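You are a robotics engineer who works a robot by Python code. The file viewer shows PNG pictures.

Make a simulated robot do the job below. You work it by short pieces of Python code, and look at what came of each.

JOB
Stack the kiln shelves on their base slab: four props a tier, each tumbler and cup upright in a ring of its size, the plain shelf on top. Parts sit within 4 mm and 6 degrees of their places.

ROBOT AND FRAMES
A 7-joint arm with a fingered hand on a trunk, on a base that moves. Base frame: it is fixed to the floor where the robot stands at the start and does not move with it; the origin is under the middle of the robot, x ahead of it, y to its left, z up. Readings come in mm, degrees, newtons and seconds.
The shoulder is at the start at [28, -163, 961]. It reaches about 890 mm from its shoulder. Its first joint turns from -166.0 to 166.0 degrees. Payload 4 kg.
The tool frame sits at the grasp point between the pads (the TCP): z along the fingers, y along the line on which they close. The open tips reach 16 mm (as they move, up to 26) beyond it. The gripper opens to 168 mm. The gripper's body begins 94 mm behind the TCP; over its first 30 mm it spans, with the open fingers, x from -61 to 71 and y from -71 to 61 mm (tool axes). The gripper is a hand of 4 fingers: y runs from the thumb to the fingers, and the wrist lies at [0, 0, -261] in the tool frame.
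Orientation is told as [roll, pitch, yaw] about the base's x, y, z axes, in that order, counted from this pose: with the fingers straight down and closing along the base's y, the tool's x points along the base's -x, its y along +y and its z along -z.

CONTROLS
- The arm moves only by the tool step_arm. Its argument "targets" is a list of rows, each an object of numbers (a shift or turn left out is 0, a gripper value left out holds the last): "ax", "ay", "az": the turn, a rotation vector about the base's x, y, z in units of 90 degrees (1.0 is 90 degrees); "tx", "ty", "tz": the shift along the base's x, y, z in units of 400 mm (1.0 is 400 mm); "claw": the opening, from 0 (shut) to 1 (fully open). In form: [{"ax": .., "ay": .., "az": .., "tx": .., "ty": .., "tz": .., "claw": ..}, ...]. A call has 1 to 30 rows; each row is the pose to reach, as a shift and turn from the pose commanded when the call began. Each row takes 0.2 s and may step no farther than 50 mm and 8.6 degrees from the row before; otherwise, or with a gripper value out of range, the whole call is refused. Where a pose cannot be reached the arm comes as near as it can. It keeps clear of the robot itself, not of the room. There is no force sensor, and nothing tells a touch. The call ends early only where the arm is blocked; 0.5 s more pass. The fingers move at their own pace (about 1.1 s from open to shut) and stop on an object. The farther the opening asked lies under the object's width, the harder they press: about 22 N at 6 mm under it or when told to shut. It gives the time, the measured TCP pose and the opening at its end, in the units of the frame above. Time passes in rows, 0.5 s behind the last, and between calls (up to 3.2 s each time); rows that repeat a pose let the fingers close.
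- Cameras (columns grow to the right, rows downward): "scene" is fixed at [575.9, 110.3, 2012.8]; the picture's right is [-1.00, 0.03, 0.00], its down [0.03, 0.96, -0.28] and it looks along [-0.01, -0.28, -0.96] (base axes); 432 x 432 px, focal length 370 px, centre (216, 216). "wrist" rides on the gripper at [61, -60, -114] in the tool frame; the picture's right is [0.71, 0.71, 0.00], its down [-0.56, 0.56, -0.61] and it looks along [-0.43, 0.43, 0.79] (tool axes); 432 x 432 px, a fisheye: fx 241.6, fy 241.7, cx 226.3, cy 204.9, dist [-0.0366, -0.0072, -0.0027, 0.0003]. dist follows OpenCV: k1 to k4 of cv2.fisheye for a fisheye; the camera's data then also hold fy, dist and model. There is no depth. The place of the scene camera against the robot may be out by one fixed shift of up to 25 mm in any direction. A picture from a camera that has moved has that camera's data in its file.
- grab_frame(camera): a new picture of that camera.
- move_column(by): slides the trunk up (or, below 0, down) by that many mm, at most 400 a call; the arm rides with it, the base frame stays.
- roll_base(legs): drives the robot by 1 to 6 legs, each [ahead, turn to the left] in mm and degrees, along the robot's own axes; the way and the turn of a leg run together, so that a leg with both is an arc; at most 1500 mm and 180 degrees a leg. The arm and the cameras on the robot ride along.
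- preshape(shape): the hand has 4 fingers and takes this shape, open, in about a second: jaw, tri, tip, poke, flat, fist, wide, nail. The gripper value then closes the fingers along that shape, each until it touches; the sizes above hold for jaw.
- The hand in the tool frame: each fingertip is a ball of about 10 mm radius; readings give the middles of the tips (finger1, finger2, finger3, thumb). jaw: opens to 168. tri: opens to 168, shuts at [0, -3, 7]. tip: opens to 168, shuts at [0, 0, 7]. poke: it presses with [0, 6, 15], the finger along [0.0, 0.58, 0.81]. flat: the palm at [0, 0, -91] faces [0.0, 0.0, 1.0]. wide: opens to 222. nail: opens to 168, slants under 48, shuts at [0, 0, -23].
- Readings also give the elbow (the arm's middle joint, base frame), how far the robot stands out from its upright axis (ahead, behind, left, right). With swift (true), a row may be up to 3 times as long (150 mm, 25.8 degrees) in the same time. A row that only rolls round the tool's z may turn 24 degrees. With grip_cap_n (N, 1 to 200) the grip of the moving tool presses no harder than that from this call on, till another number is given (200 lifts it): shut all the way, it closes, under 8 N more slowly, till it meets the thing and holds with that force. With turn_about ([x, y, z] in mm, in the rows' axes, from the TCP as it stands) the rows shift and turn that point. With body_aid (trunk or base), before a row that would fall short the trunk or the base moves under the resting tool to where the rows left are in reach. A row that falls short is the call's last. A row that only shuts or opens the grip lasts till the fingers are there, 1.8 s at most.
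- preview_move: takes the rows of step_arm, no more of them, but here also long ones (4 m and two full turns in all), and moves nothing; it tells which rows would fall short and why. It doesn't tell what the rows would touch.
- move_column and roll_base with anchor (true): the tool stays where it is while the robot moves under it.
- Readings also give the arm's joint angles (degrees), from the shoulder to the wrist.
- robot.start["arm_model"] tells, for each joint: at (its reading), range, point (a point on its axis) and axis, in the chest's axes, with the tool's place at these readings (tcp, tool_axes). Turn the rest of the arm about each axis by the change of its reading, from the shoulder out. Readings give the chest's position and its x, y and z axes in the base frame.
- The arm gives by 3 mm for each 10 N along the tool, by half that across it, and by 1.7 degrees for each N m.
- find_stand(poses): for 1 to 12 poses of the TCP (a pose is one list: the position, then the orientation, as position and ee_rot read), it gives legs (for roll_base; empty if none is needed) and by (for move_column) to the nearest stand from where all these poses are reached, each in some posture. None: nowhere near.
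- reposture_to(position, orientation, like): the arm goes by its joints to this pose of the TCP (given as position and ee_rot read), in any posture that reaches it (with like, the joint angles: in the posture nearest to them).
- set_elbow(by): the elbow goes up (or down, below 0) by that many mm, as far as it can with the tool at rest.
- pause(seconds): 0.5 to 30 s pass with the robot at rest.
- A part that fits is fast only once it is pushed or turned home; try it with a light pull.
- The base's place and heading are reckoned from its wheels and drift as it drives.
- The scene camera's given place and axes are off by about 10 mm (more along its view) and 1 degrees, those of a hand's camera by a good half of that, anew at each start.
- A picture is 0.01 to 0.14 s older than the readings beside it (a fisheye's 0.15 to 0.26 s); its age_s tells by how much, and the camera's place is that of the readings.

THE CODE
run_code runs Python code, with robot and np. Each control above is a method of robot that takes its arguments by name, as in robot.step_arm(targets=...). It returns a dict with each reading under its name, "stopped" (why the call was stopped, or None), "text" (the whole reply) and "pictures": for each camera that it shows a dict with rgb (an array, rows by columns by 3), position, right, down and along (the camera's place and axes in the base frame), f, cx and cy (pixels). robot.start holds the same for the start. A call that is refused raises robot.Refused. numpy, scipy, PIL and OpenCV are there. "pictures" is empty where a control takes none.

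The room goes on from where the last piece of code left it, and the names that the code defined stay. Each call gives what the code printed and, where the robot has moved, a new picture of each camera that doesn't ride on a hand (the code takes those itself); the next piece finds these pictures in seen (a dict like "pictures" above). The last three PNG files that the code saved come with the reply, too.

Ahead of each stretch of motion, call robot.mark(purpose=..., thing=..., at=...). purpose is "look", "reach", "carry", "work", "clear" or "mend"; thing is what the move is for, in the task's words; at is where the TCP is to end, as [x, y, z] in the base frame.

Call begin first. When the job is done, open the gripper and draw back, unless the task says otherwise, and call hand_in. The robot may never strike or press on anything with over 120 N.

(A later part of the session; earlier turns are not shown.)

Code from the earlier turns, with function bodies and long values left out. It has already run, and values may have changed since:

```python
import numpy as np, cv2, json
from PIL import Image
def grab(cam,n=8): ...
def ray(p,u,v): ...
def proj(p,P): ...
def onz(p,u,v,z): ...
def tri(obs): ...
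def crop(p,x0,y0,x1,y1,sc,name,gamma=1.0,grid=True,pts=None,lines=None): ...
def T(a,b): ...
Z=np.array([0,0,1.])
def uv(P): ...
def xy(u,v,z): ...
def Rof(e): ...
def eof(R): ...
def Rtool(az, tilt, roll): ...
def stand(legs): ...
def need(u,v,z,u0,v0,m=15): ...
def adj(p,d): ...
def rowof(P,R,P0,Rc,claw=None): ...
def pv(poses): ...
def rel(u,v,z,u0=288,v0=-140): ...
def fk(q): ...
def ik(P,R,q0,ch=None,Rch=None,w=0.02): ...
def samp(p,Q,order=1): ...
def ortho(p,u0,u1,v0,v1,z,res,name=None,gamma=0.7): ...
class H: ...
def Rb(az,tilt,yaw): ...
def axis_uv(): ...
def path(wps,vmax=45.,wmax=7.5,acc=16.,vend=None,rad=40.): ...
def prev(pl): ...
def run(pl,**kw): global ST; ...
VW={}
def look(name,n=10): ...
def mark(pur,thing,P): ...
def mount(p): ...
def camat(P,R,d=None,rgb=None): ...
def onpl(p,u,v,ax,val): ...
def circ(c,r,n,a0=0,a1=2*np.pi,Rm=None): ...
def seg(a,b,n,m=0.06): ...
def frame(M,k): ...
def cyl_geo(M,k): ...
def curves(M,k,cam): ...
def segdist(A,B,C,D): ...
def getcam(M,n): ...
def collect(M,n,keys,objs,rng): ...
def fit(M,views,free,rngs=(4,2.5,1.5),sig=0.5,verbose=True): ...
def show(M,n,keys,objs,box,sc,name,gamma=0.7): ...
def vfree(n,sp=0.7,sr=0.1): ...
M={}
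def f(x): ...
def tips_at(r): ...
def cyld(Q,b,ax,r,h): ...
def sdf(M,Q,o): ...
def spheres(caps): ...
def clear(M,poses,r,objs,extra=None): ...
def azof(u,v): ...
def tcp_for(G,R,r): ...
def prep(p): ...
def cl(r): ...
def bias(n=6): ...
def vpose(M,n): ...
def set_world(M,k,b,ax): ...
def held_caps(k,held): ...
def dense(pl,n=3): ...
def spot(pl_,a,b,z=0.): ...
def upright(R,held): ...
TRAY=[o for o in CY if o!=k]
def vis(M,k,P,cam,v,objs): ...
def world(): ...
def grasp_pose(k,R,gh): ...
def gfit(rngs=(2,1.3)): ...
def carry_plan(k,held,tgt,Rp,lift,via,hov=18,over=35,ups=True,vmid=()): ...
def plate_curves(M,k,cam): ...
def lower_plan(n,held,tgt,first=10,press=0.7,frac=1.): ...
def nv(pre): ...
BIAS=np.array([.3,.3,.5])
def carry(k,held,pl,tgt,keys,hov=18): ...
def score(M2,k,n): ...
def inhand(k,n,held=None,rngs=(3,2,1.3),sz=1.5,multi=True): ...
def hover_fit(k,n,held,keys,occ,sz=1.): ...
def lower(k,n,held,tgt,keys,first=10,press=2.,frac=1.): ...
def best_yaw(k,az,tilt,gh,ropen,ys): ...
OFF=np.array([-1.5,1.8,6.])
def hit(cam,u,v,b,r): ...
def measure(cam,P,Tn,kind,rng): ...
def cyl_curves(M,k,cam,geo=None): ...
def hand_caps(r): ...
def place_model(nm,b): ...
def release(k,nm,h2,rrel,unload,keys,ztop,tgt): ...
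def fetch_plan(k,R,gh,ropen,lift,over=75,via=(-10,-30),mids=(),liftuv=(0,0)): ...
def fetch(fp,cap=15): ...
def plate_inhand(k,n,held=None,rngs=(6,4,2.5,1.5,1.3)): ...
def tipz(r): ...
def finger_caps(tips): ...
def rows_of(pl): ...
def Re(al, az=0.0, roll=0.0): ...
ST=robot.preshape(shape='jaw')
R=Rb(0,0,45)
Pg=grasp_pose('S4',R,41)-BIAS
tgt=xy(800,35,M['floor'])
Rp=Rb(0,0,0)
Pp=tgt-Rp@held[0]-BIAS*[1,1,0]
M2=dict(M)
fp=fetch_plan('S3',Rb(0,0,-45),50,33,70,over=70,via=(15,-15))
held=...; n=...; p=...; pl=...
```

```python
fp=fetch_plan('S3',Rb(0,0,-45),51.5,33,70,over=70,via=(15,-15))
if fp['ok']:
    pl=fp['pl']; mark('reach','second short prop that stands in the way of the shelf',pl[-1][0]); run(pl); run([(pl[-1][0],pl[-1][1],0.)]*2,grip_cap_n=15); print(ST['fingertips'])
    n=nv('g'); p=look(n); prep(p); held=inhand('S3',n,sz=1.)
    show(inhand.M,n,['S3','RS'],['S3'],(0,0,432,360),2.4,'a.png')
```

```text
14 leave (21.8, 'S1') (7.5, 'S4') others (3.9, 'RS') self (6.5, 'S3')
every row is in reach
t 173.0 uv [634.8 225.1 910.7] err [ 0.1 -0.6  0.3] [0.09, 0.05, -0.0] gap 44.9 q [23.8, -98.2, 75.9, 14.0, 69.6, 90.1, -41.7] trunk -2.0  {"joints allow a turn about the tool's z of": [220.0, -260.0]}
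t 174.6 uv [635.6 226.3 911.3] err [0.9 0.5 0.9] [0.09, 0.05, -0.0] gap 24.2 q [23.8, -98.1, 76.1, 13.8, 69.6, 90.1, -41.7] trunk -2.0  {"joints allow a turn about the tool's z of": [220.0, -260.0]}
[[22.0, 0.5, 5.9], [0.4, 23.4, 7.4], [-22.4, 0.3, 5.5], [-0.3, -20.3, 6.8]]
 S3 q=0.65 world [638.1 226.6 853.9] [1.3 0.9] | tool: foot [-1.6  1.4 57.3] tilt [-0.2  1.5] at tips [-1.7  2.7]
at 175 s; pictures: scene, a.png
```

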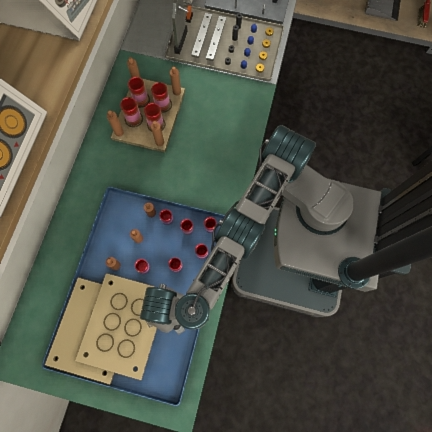

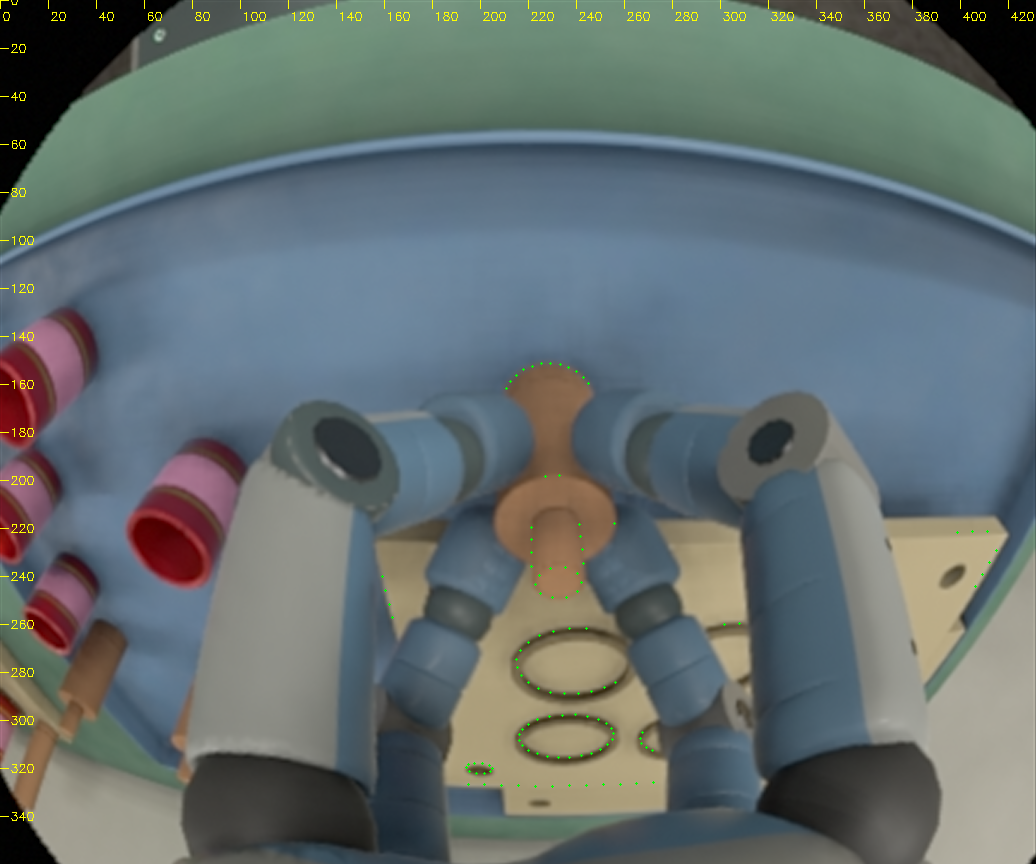

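```python
TRAY.remove('S3')
tgt=xy(592,135,M['floor']); Rp=Rb(0,0,-55); Pp=tgt-Rp@held[0]-BIAS*[1,1,0]+Z*0.1
pl=path([(H.P+Z*25+xy(-6,-3,0),H.R,None),(Pp+Z*25+xy(2,5,0),Rp,None),(Pp+Z*7,Rp,None,20),(Pp,Rp,None,6)],rad=20)
t=prev(pl); c=clear(M,dense(pl)[2:],22,world(),held_caps('S3',held)); print(len(pl),t,c,clear(M,[(Pp,Rp)],34,world()))
assert 'every' in t and c[0]>3
mark('carry','short prop, out of the way of the shelf',Pp); run(pl); print(ST['fingertips'])
n=nv('d'); p=look(n); prep(p); h2=inhand('S3',n,held,sz=2.)
if abs(inhand.M['S3.z']-M['floor'])<2:
    mark('clear','short prop',H.P+Z*60); run([(H.P,H.R,cl(35))])
    n=nv('r'); p=look(n); prep(p); M2=dict(M); M2['S3.u'],M2['S3.v']=inhand.M['S3.u'],inhand.M['S3.v']; fit(M2,{n:(['S3'],[])},['S3.u','S3.v']); M['S3.u'],M['S3.v']=M2['S3.u'],M2['S3.v']
    TRAY.append('S3'); fetch_plan.last='S3'
    show(M,n,['S3','RS','C5','C4'],['S3'],(0,0,432,360),2.4,'a.png')
```

```text
7 every row is in reach (14.5, 'RS') (22.6, 'C5')
t 176.5 uv [590.6 135.4 912. ] err [0.9 0.3 1.2] [0.18, 0.38, -0.2] gap 24.4 q [59.1, -130.4, 76.3, 13.6, 73.6, 90.3, -38.7] trunk -2.0  {"joints allow a turn about the tool's z of": [220.0, -150.0]}
[[22.0, 0.5, 5.9], [0.4, 23.4, 7.4], [-22.4, 0.3, 5.5], [-0.1, -20.0, 6.0]]
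 S3 q=0.73 world [592.3 134.5 855. ] [1.8 0.6] | tool: foot [-1.4  1.3 56.9] tilt [-0.2  1.6] at tips [-1.6  2.7]
t 177.6 uv [591.  135.3 912.3] err [1.2 0.2 1.5] [0.18, 0.38, -0.2] gap 51.3 q [59.0, -130.3, 76.2, 13.7, 73.6, 90.3, -38.7] trunk -2.0  {"joints allow a turn about the tool's z of": [220.0, -150.0]}
r_46/S3:63,0.28
S3.u 593.02±0.1  S3.v 134.61±0.1
at 178 s; pictures: scene, a.png
```

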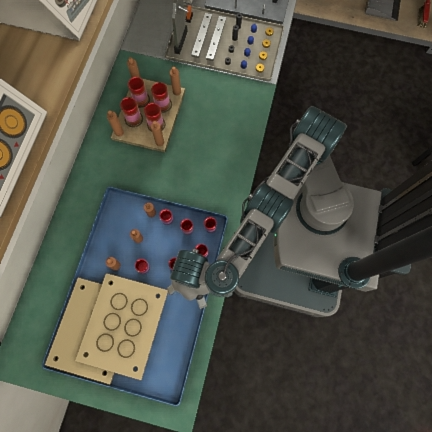

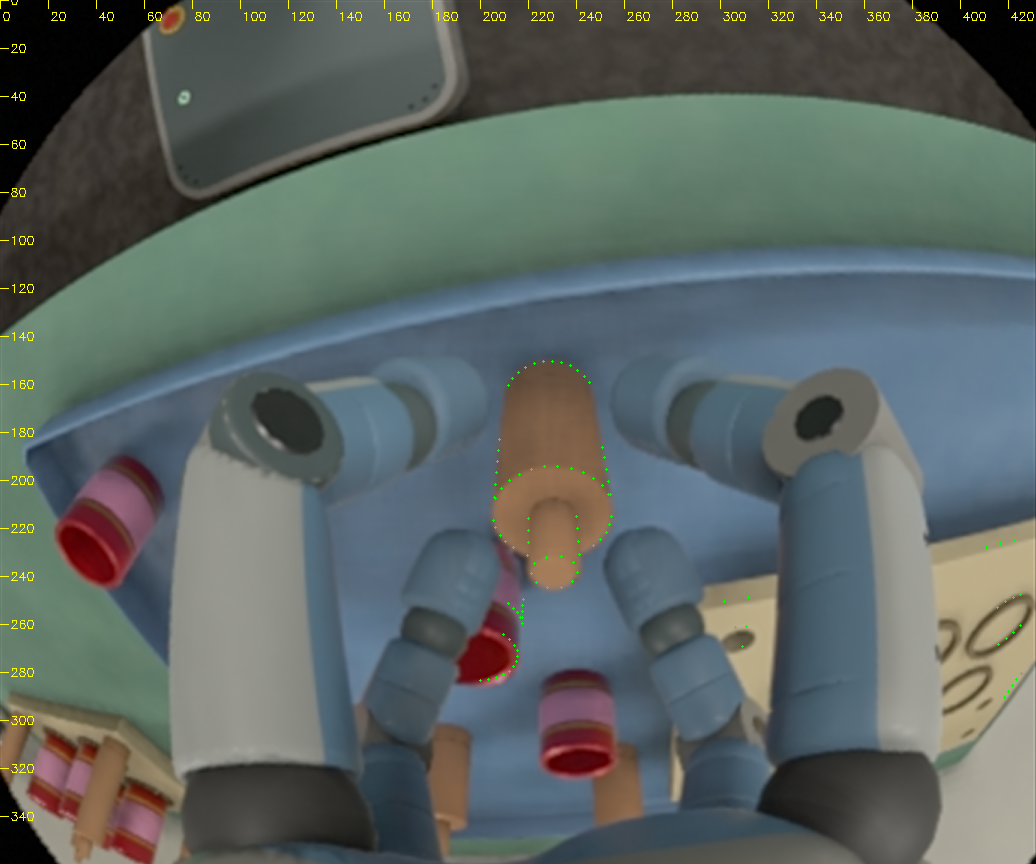

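```python
def ortho(n,O,A,B,a0,a1,b0,b1,sc,name,tool=True,gamma=0.8,pts=None):
    p=VW[n]; prep(p); cam=getcam(M,n)
    aa,bb=np.meshgrid(np.arange(a0,a1,1/sc),np.arange(b1,b0,-1/sc))
    Q=np.asarray(O,float)+aa[...,None]*np.asarray(A,float)+bb[...,None]*np.asarray(B,float)
    if tool: P,R=vpose(M,n); Q=Q@R.T+P
    px=proj(cam,Q.reshape(-1,3)).reshape(*aa.shape,2).astype(np.float32)
    im=cv2.remap(p['rgb'].astype(np.float32),px[...,0]-.5,px[...,1]-.5,cv2.INTER_CUBIC); im=(255*np.clip(im/255,0,1)**gamma).astype(np.uint8).copy()
    for a in range(int(np.ceil(a0/10))*10,int(a1),10):
        for b in range(int(np.ceil(b0/10))*10,int(b1),10): cv2.circle(im,(int((a-a0)*sc),int((b1-b)*sc)),1,(255,255,0),-1)
        cv2.putText(im,str(a),(int((a-a0)*sc)-8,12),0,0.35,(255,255,0),1)
    for b in range(int(np.ceil(b0/10))*10,int(b1),10): cv2.putText(im,str(b),(2,int((b1-b)*sc)+4),0,0.35,(255,255,0),1)
    if pts is not None:
        for a,b in pts: cv2.circle(im,(int((a-a0)*sc),int((b1-b)*sc)),2,(0,255,0),-1)
    Image.fromarray(im).save(name)
print(VW[n]['st']['fingertips'])
ortho(n,[-1.5,0,0],[0,0,1],[0,1,0],-130,40,-100,10,6,'a.png',pts=[(t[2],t[1]+1.8) for t in VW[n]['st']['fingertips'][3:]])
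ortho(n,[0,1.8,0],[0,0,1],[1,0,0],-130,40,-100,100,5,'b.png',pts=[(t[2],t[0]-1.5) for t in VW[n]['st']['fingertips'][0:3:2]])
```

```text
[[33.8, 0.3, 6.8], [0.3, 35.6, 6.9], [-34.2, 0.2, 7.3], [-0.4, -35.0, 6.7]]
at 178 s; pictures: a.png, b.png
```

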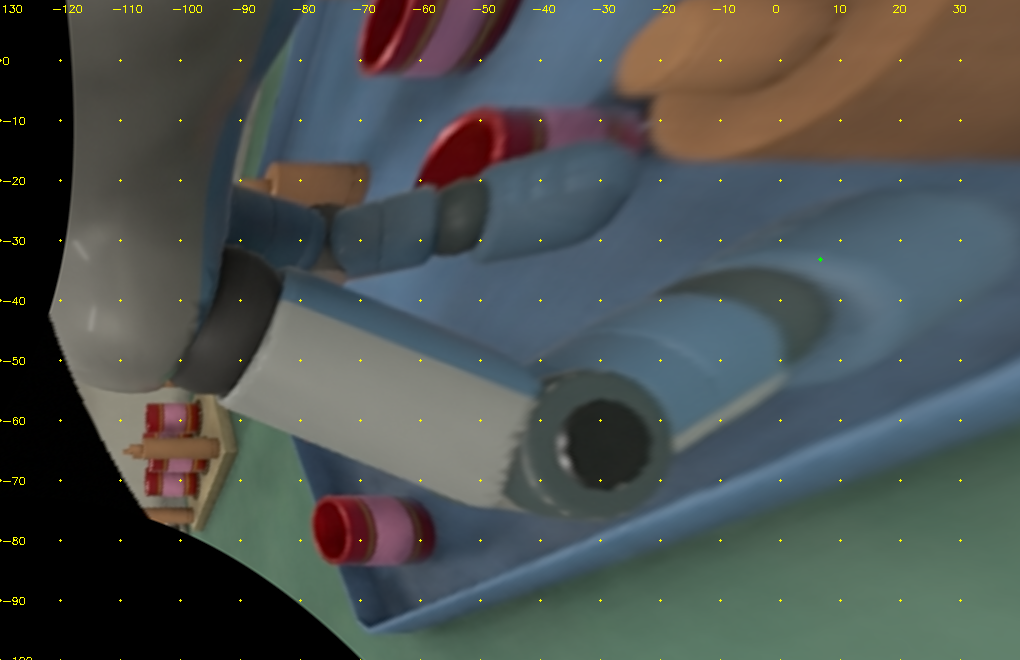

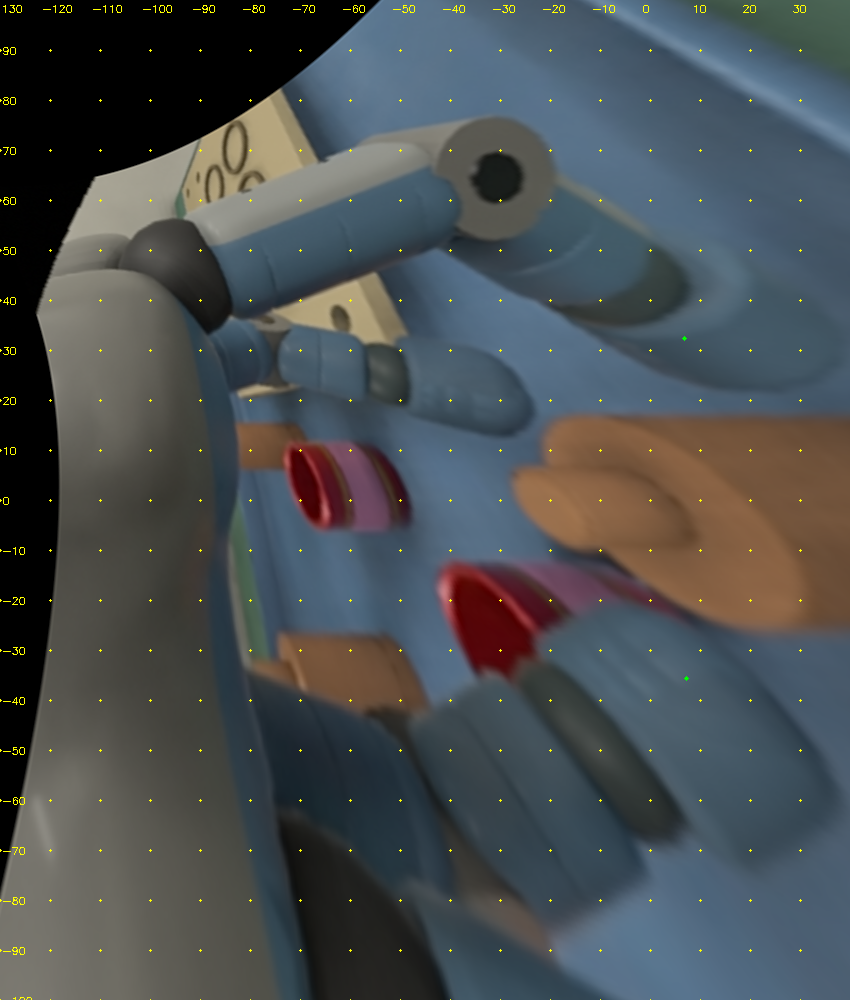

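```python
def edge_pose(Mx,k,depth,ztip,al,r,off=0.):
    a=Mx[k+'.a']; R=Re(al,a); c,Rm=frame(Mx,k); T=c+Rm@[-Mx['SH.hu']+depth,off,0]; T[2]=ztip
    return T-R@np.array([OFF[0],OFF[1]-r,6.8]),R
CAMC=np.array([61+M['cam.0'],-60+M['cam.1'],-114+M['cam.2']]); CAMD=np.array([-.43,.43,.79])
def lowparts(P,R):
    # clearance of the camera housing and the hand's body from the tray's floor and near rim
    Q=np.array([CAMC,CAMC-12*CAMD,CAMC-25*CAMD,[0,-61,-100],[0,-61,-125],[0,-55,-160]]); rr=np.array([16,16,16,10,10,10.])
    W=np.array([uv(R@q+P) for q in Q]); d=np.minimum(W[:,2]-853.4,np.hypot(np.maximum(abs(W[:,0]-545)-3,0),np.maximum(W[:,2]-874,0)))-rr
    return round(float(d.min()),1)
for dp,zt,al,r in [(-18,872,33,50),(-12,866,31,50),(5,865.5,28,48),(25,865,24,46),(45,865,22,44)]:
    P,R=edge_pose(M,'RS',dp,zt,al,r); print(dp,uv(P),lowparts(P,R),clear(M,[(P,R)],r,world()))
P,R=edge_pose(M,'RS',-18,871,33,50)
pl=path([(H.P+Z*75,H.R,None,30),(xy(625,270,990),Rb(0,35,-85),cl(50)),(P+Z*35+xy(-5,0,0),R,None,35),(P,R,None,16)],rad=35)
dn=dense(pl); t=prev(pl); print(len(pl),t,clear(M,dn,None,[o for o in world() if o!='S3']),clear(M,dn,None,['S3']),min(lowparts(a,b) for a,b,c in dn))
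```

```text
-18 [669.4 296.9 916.1] 32.7 (9.3, 'RS')
-12 [673.9 296.8 910.8] 22.9 (6.7, 'RS')
5 [687.6 296.3 909.5] 14.7 (-0.5, 'RS')
25 [703.6 295.8 908.1] 4.0 (-1.9, 'RS')
45 [721.4 295.3 906.7] 12.3 (-1.7, 'RS')
16 every row is in reach (9.3, 'RS') (8.0, 'S3') 31.7
at 178 s; pictures: scene
```

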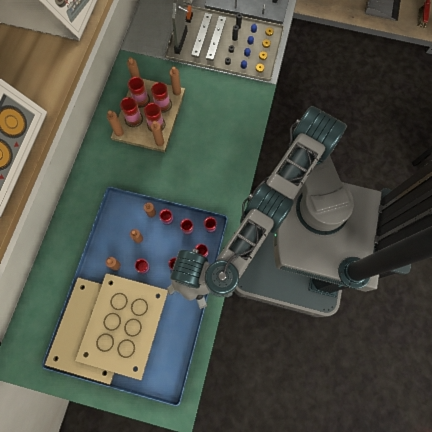

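```python
mark('reach','ring shelf',edge_pose(M,'RS',45,865,22,44)[0]); run(pl,grip_cap_n=200); print(ST['fingertips'])
n=nv('e'); p=look(n); prep(p); ps=grab('scene',8)
crop(p,0,0,432,432,2.3,'a.png',0.7); crop(ps,130,270,260,400,7,'b.png',0.7)
```

```text
t 181.3 uv [669.8 297.2 916.4] err [0.3 0.2 1.3] [0.07, -0.13, -0.1] gap 79.9 q [-0.4, -98.2, 68.9, 58.4, 74.7, 30.6, 44.3] trunk -2.0  {"joints allow a turn about the tool's z of": [140.0, -240.0]}
[[49.0, 0.4, 6.8], [-0.3, 49.0, 7.1], [-49.1, 0.4, 5.8], [-0.2, -49.6, 5.7]]
at 181 s; pictures: scene, a.png, b.png
```

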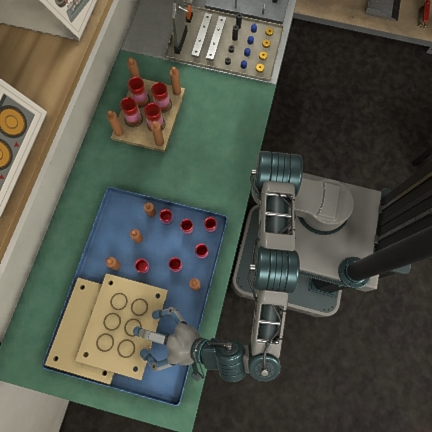

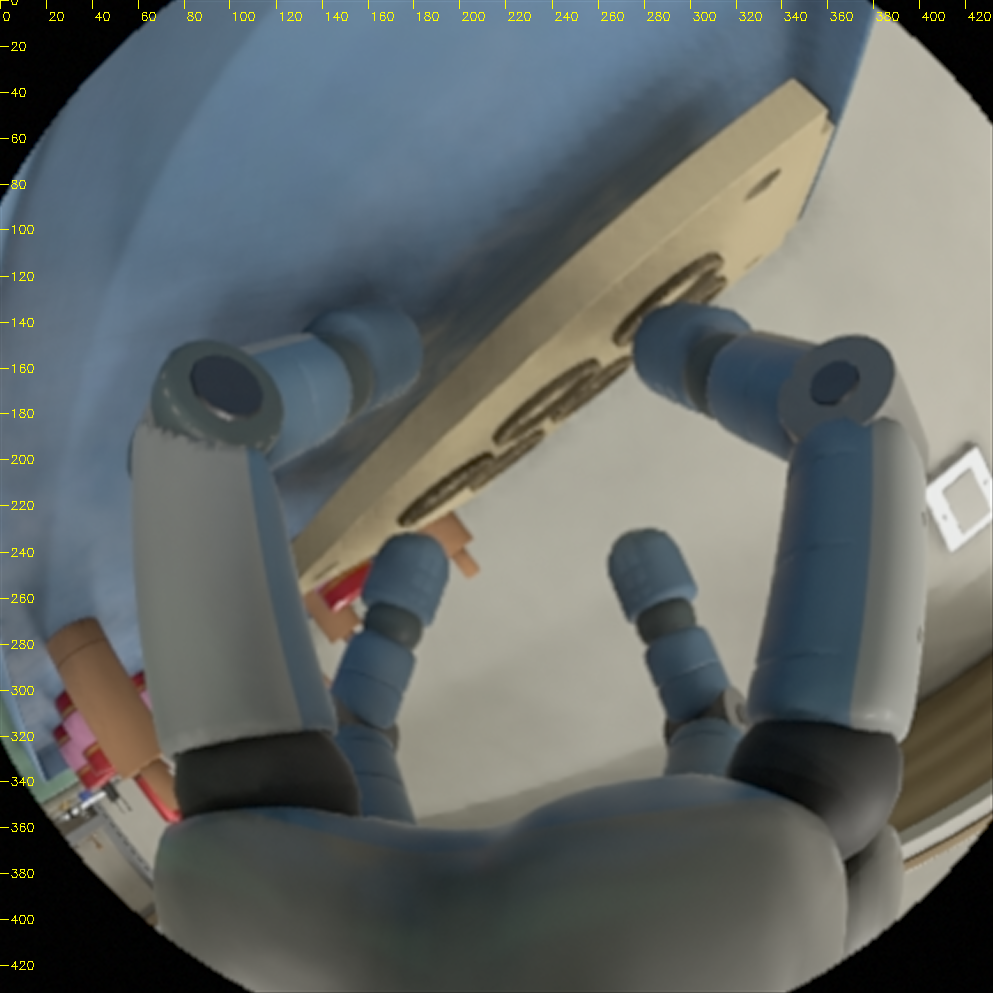

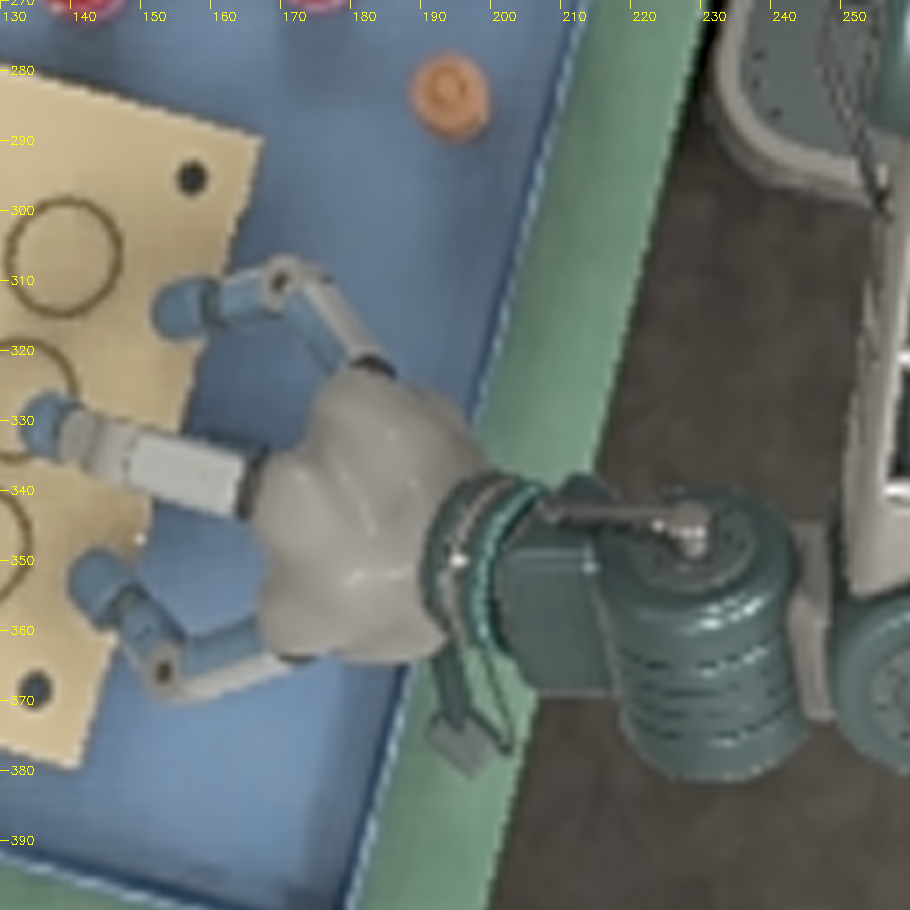

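```python
VW['s7']=ps; prep(ps); cam=getcam(M,'s7'); P,R=vpose(M,n)
Q=np.array([CAMC-t*CAMD for t in (0,10,20,30,40,50)]+[np.array(t)+[-1.5,1.8,0] for t in ST['fingertips']]+[[0,0,-94],[0,0,-145],[0,0,-261]])
px=proj(cam,Q@R.T+P); print(px,[uv(q) for q in Q@R.T+P])
rim=[xy(545,v,873) for v in range(200,460,10)]
crop(ps,160,330,230,400,13,'b.png',0.7,pts=np.r_[px,proj(cam,np.array(rim))])
M2=dict(M); fit(M2,{n:(['RS'],[])},['RS.u','RS.v','RS.z','RS.a','RS.rx','RS.ry'])
show(M2,n,['RS'],[],(110,20,380,280),3.8,'a.png',0.6)
```

```text
[[190.5 370.4]
 [193.2 373.1]
 [196.  375.7]
 [198.8 378.4]
 [201.6 381.1]
 [204.4 383.8]
 [144.4 350.2]
 [138.1 329.3]
 [155.7 314.4]
 [161.6 334.6]
 [178.  341.7]
 [193.3 346.6]
 [231.8 359. ]] [array([543.2, 364.1, 922.9]), array([534.3, 368.7, 923.6]), array([525.5, 373.2, 924.3]), array([516.7, 377.8, 925. ]), array([507.9, 382.4, 925.7]), array([499. , 387. , 926.4]), array([678.4, 343.7, 914.7]), array([703.4, 293.5, 955.2]), array([674.3, 245.7, 915. ]), array([648.7, 295.6, 873.2]), array([591. , 298.9, 967.5]), array([548.2, 300.2, 995.2]), array([ 450.9,  303.3, 1058.3])]
e_47/RS:192,0.32
RS.u 755.15±0.7  RS.v 293.18±0.3  RS.z 892.73±0.1  RS.a -1.59±0.3  RS.rx 0.25±0.1  RS.ry 0.50±0.1
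at 181 s; pictures: b.png, a.png
```

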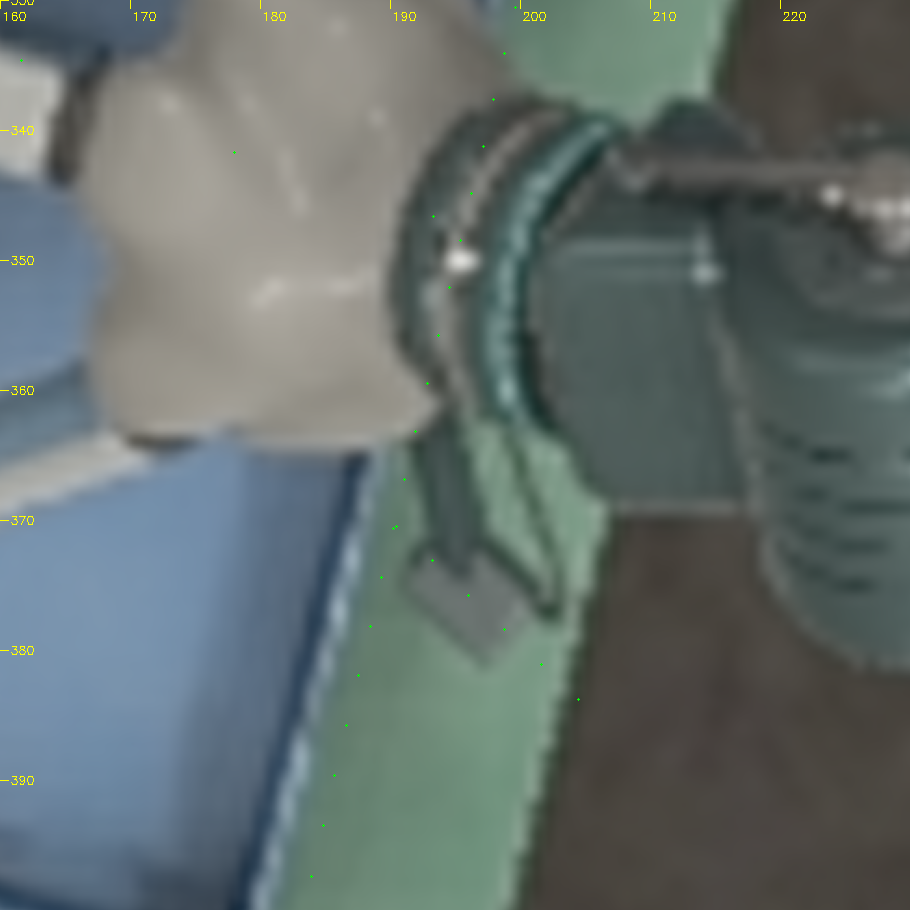

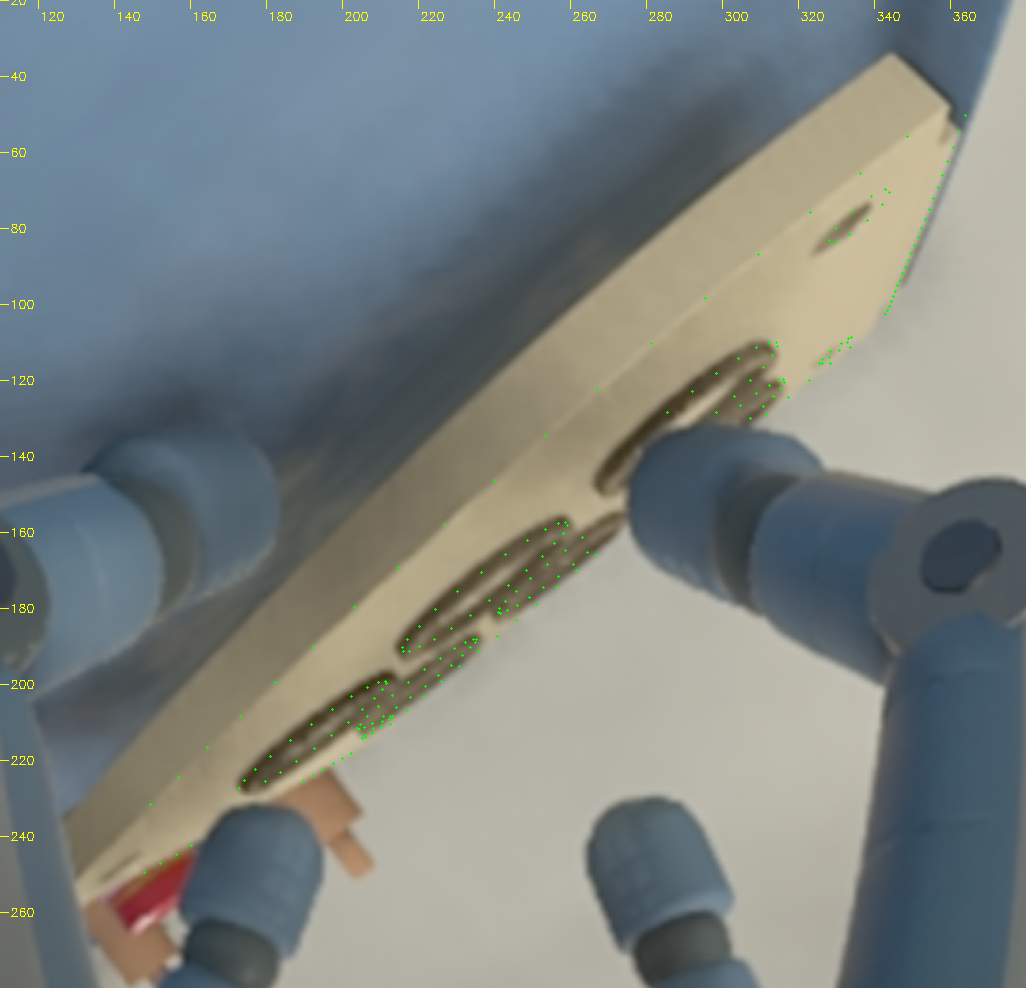

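```python
cam=getcam(M,n); c,Rm=frame(M,'RS'); L=lambda a,b,z=0: c+Rm@[a,b,z]
hu,hv=M['SH.hu'],M['SH.hv']
pts=[L(-hu,b,z) for b in np.linspace(-hv,hv,40) for z in (0,-12.3)]+[L(-M['pu']+6.85*np.cos(t),M['pv']+6.85*np.sin(t)) for t in np.arange(12)*np.pi/6]
c2,R2=frame(M,'PS'); pts+=[c2+R2@[-hu,b,z] for b in np.linspace(-hv,hv,20) for z in (-12.3,)]
crop(p,110,20,380,280,3.8,'a.png',0.55,pts=proj(cam,np.array(pts)))
ortho(n,[-1.5,0,0],[0,0,1],[0,1,0],-130,50,-110,10,5.5,'b.png',pts=[(t[2],t[1]+1.8) for t in VW[n]['st']['fingertips'][3:]])
# rim: seen in two wrist pictures
for nn in ['g_44','r_46','v_40']:
    if nn in VW:
        cm=getcam(M,nn); print(nn,uv(cm['position']))
print([k for k in VW][-9:])
for z in (868,873,878):
    print(z,uv(onz(getcam(M,'r_46'),230,115.5,z)),uv(onz(getcam(M,'g_44'),220,56.5,z)),uv(onz(getcam(M,'v_40'),262.7,60,z)),uv(onz(getcam(M,'s7'),185.8,375,z)))
```

```text
g_44 [ 545.   224.9 1023. ]
r_46 [ 501.6  149.1 1024.4]
v_40 [ 583.8  263.2 1098.6]
['v_40', 'g_41', 'd_42', 'r_43', 'g_44', 'd_45', 'r_46', 'e_47', 's7']
868 [546.4 144.  868. ] [550.  222.1 868. ] [549.4 273.8 868. ] [554.3 384.4 868. ]
873 [544.9 144.2 873. ] [549.8 222.1 873. ] [550.2 273.6 873. ] [554.1 383.8 873. ]
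878 [543.5 144.3 878. ] [549.7 222.2 878. ] [550.9 273.3 878. ] [554.  383.2 878. ]
at 181 s; pictures: a.png, b.png
```

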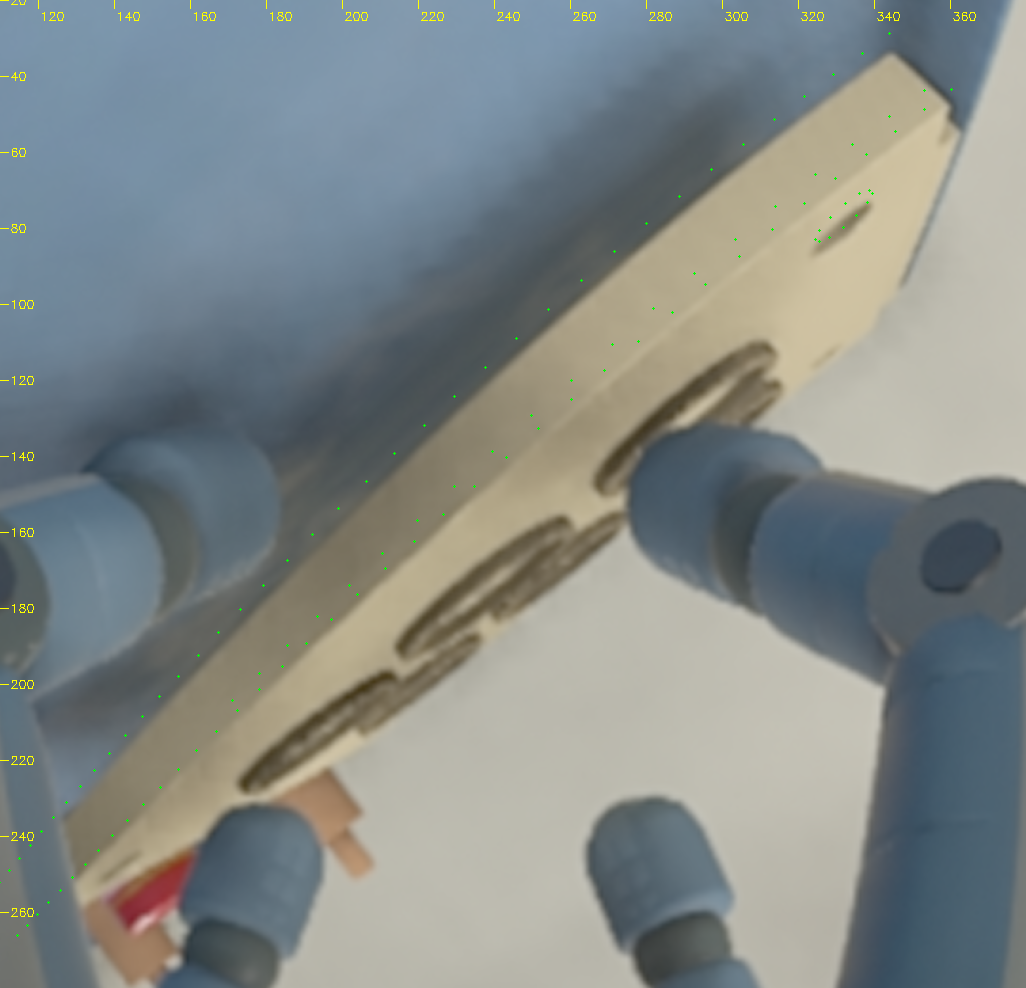

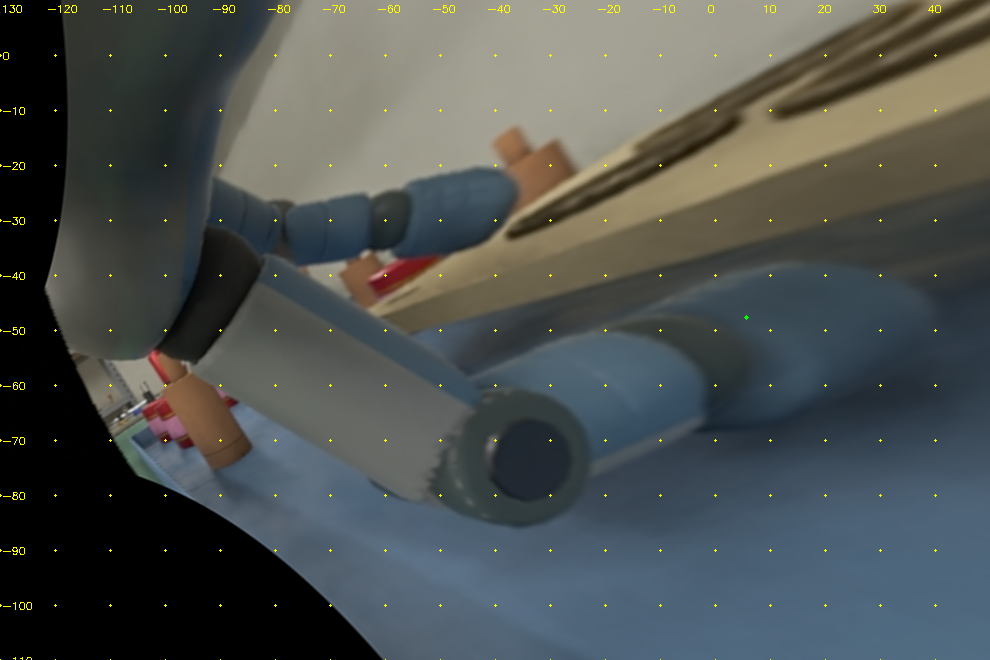

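```python
def lowparts(P,R):
    Q=np.array([CAMC-10*CAMD,CAMC-22*CAMD,CAMC-32*CAMD,[0,-61,-100],[0,-61,-125],[0,-55,-160]]); rr=np.array([15,15,15,10,10,10.])
    W=np.array([uv(R@q+P) for q in Q]); d=np.minimum(W[:,2]-855,np.hypot(np.maximum(abs(W[:,0]-552)-3,0),np.maximum(W[:,2]-875,0)))-rr
    return round(float(d.min()),1)
Mx=dict(M); Mx['RS.v']=291.7
E=Z*0.8
wp=[]
for dp,zt,al,r in [(-9,871,28.5,45),(12,870.7,26.5,43),(45,870.7,25.5,42.5)]:
    P,R=edge_pose(Mx,'RS',dp,zt,al,r); print(dp,uv(P),lowparts(P,R)); wp.append((P-E,R,cl(r),10))
wp=[(a,b,cl(43),v) for a,b,c,v in wp]
pl=path(wp,vmax=12,wmax=3,acc=6,rad=6); t=prev(pl); print(len(pl),t,[lowparts(a,b) for a,b,c in pl])
for P,R,c in pl: print(uv(P+R@[OFF[0],OFF[1]-(10+84*c),6.8]),round(10+84*c,1))
```

```text
-9 [672.5 296.  912.2] 20.8
12 [691.2 295.4 910.6] 12.1
45 [723.3 294.4 910.4] 12.0
9 every row is in reach [30.7, 24.9, 18.1, 13.7, 10.9, 9.7, 8.8, 10.0, 11.4]
[651.  295.8 871.1] 48.5
[655.6 295.3 871.5] 45.4
[662.3 294.9 871.7] 43.0
[671.6 294.6 870.6] 43.0
[681.1 294.3 869.9] 43.0
[690.2 294.  869.7] 43.0
[699.4 293.7 869.6] 43.0
[707.8 293.4 869.5] 43.0
[711.6 293.3 869.4] 43.0
at 181 s; pictures: scene
```

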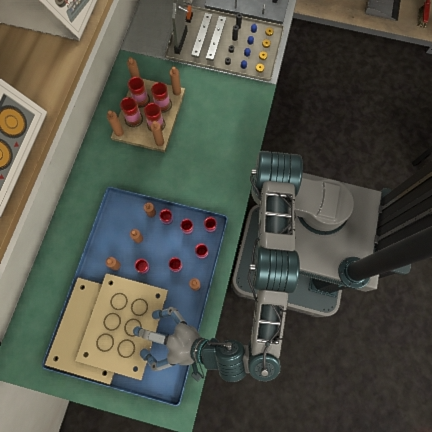

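```python
pl=[(a,b,cl(43)) for a,b,c in pl]; assert 'every' in t
run(pl); print(ST['fingertips'])
n=nv('e'); p=look(n); prep(p); ps=grab('scene',8); VW['s8']=ps; prep(ps)
M2=dict(M); fit(M2,{'s8':(['RS'],[])},['RS.u','RS.v','RS.a'],rngs=(2.5,1.5,1.)); M3=dict(M); fit(M3,{'s7':(['RS'],[])},['RS.u','RS.v','RS.a'],rngs=(2.5,1.5,1.))
cam=getcam(M,n)
crop(p,0,0,432,432,2.3,'a.png',0.6,pts=proj(cam,np.array(pts))); crop(ps,100,270,230,400,7,'b.png',0.7)
```

```text
t 183.4 uv [723.9 294.6 910.6] err [0.7 0.2 1. ] [0.22, 0.04, 0.2] gap 66.1 q [-1.6, -92.4, 73.5, 57.6, 75.1, 21.5, 45.1] trunk -2.0  {"joints allow a turn about the tool's z of": [140.0, -240.0]}
[[42.0, 0.0, 6.7], [-0.2, 42.4, 6.5], [-43.0, -0.2, 6.8], [-0.8, -41.4, 5.9]]
s8/RS:269,0.08
RS.u 764.50±0.2  RS.v 293.02±0.2  RS.a -1.99±0.1
s7/RS:278,0.08
RS.u 762.85±0.2  RS.v 292.88±0.2  RS.a -1.75±0.1
at 183 s; pictures: scene, a.png, b.png
```

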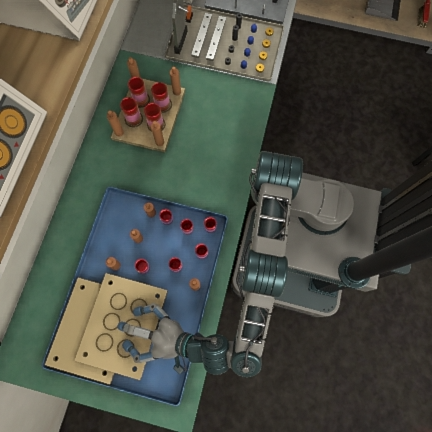

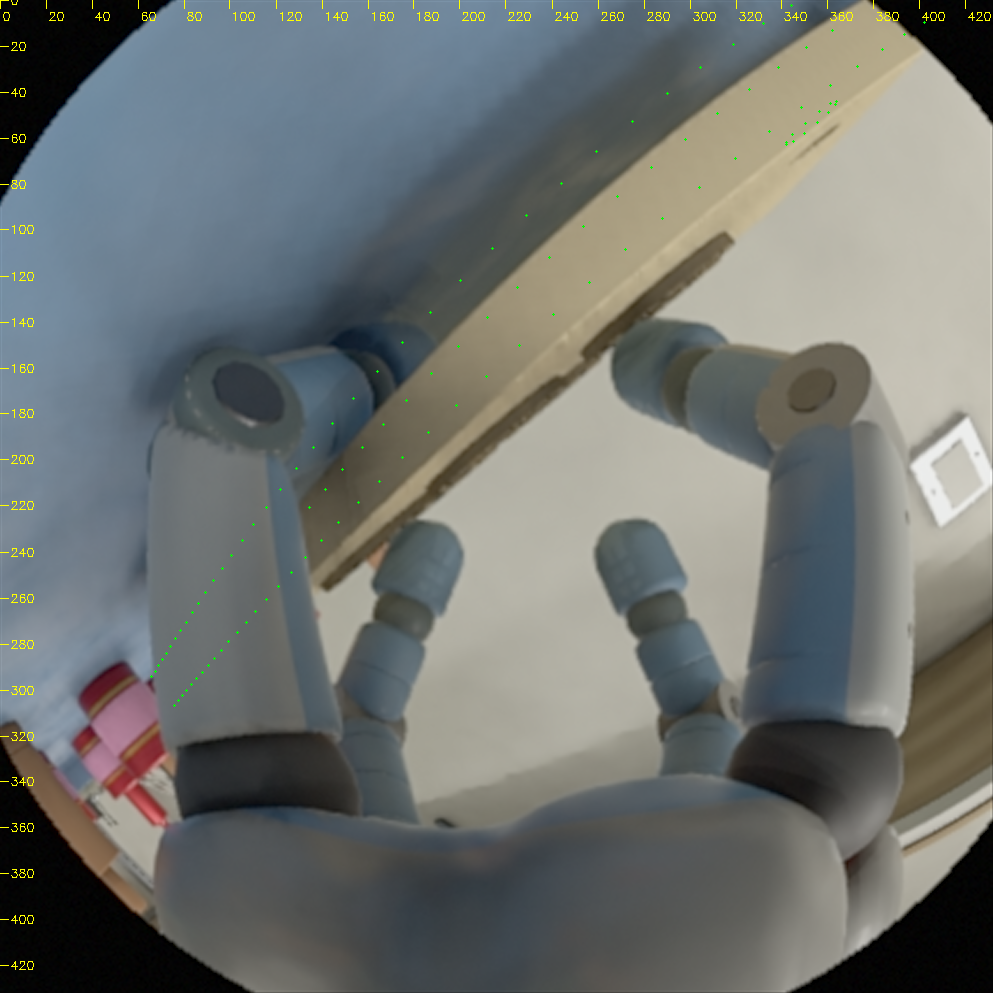

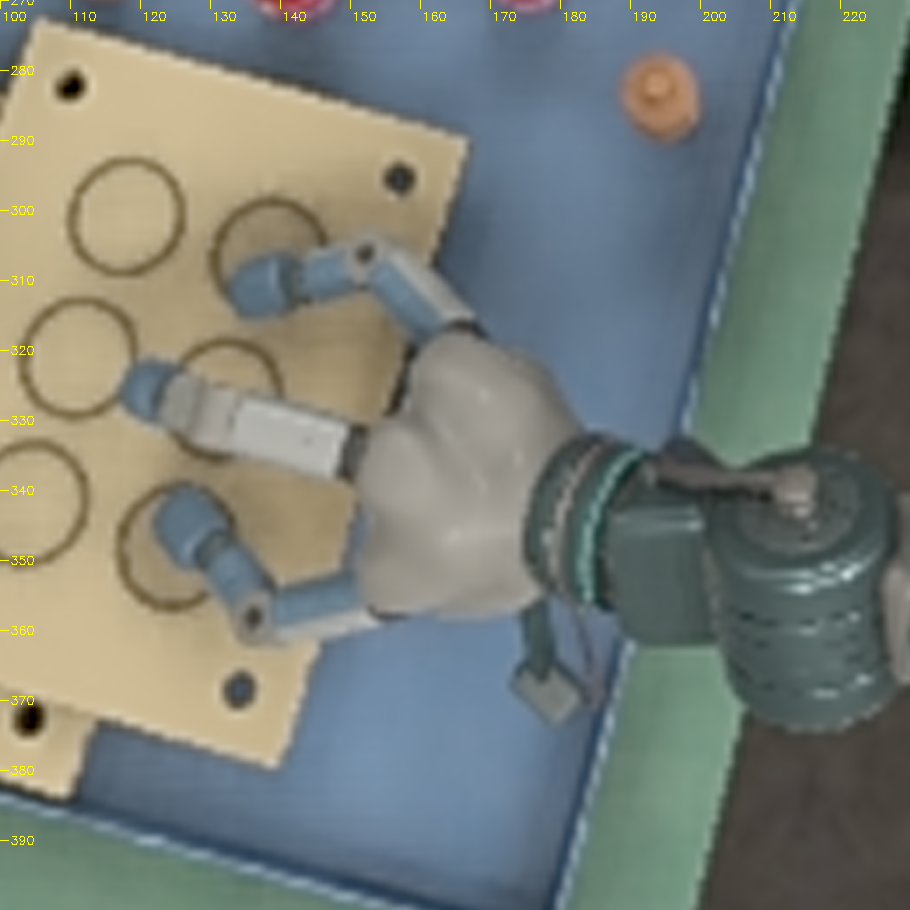

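```python
run([(H.P,H.R,0.)]*2,grip_cap_n=200); print(ST['fingertips'])
n=nv('e'); p=look(n); prep(p); ps=grab('scene',8); VW['s9']=ps; prep(ps)
M2=dict(M); fit(M2,{'s9':(['RS'],[])},['RS.u','RS.v','RS.a'],rngs=(2.5,1.5,1.))
cam=getcam(M,n)
crop(p,0,0,432,432,2.3,'a.png',0.6,pts=proj(cam,np.array(pts))); crop(ps,100,270,230,400,7,'b.png',0.7)
```

```text
t 187.6 uv [724.3 293.9 910.9] err [ 1.1 -0.5  1.3] [0.07, -0.13, 0.2] gap 25.3 q [-1.8, -92.4, 73.7, 57.6, 75.4, 21.3, 45.2] trunk -2.0  {"joints allow a turn about the tool's z of": [140.0, -240.0]}
[[6.5, -0.2, 6.5], [0.6, 11.0, 8.3], [-7.3, 0.1, 6.4], [-0.2, -32.2, 3.8]]
s9/RS:274,0.15
RS.u 766.08±0.2  RS.v 293.35±0.2  RS.a -2.14±0.1
at 188 s; pictures: scene, a.png, b.png
```

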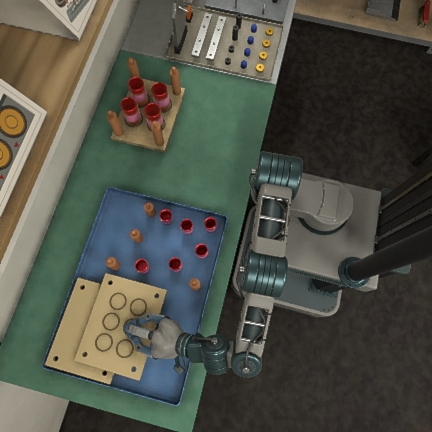

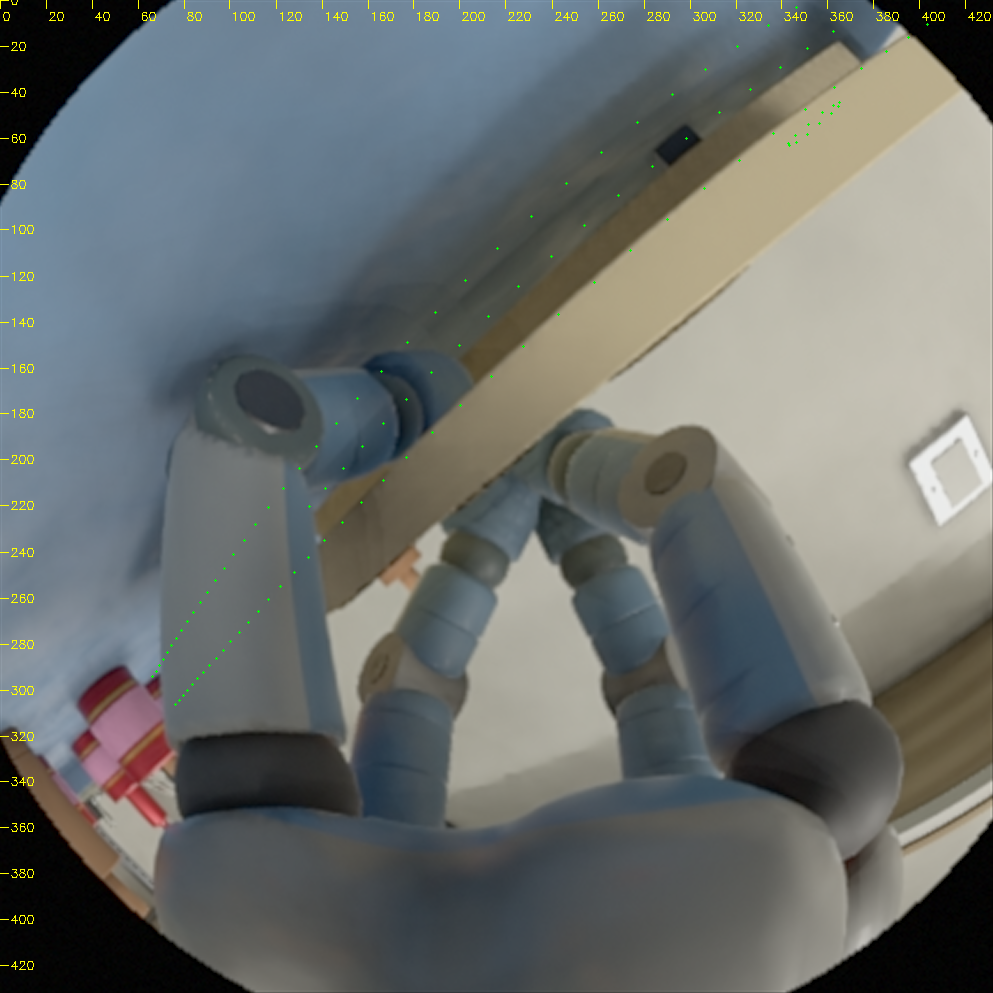

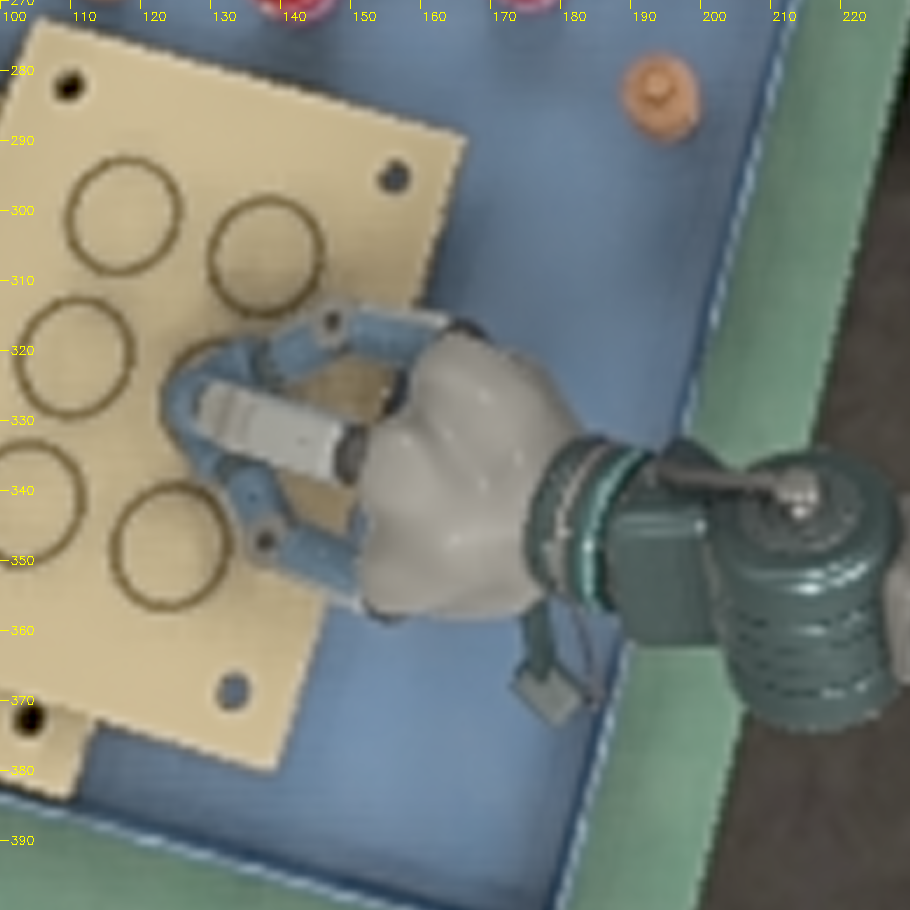

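```python
P0=H.P.copy(); a0=-1.8
pl=path([(P0+xy(3,0,28),Re(15,a0),None,8),(P0+xy(4,0,38),Re(9,a0+1),None,6)],vmax=10,wmax=3,acc=5,rad=5)
t=prev(pl); print(len(pl),t,[lowparts(a,b) for a,b,c in pl]); assert 'every' in t
mark('carry','ring shelf',xy(850,-401,995)); run(pl); print(ST['fingertips'])
n=nv('e'); p=look(n); prep(p); ps=grab('scene',8); VW['s10']=ps; prep(ps)
crop(p,0,0,432,432,2.3,'a.png',0.6); crop(ps,80,260,220,400,7,'b.png',0.7)
```

```text
9 every row is in reach [11.6, 12.2, 13.0, 14.2, 15.3, 15.4, 15.3, 15.4, 15.7]
t 189.9 uv [728.9 294.3 947.3] err [ 1.7 -0.2 -0.3] [0.39, 0.62, 0.3] gap 22.9 q [-26.1, -69.2, 67.5, 86.6, 82.9, 8.0, 65.0] trunk -2.0  {"joints allow a turn about the tool's z of": [110.0, -250.0]}
[[5.7, 0.1, 8.5], [0.2, 11.6, 8.9], [-7.3, 0.1, 6.4], [0.6, -33.4, 4.7]]
at 190 s; pictures: scene, a.png, b.png
```

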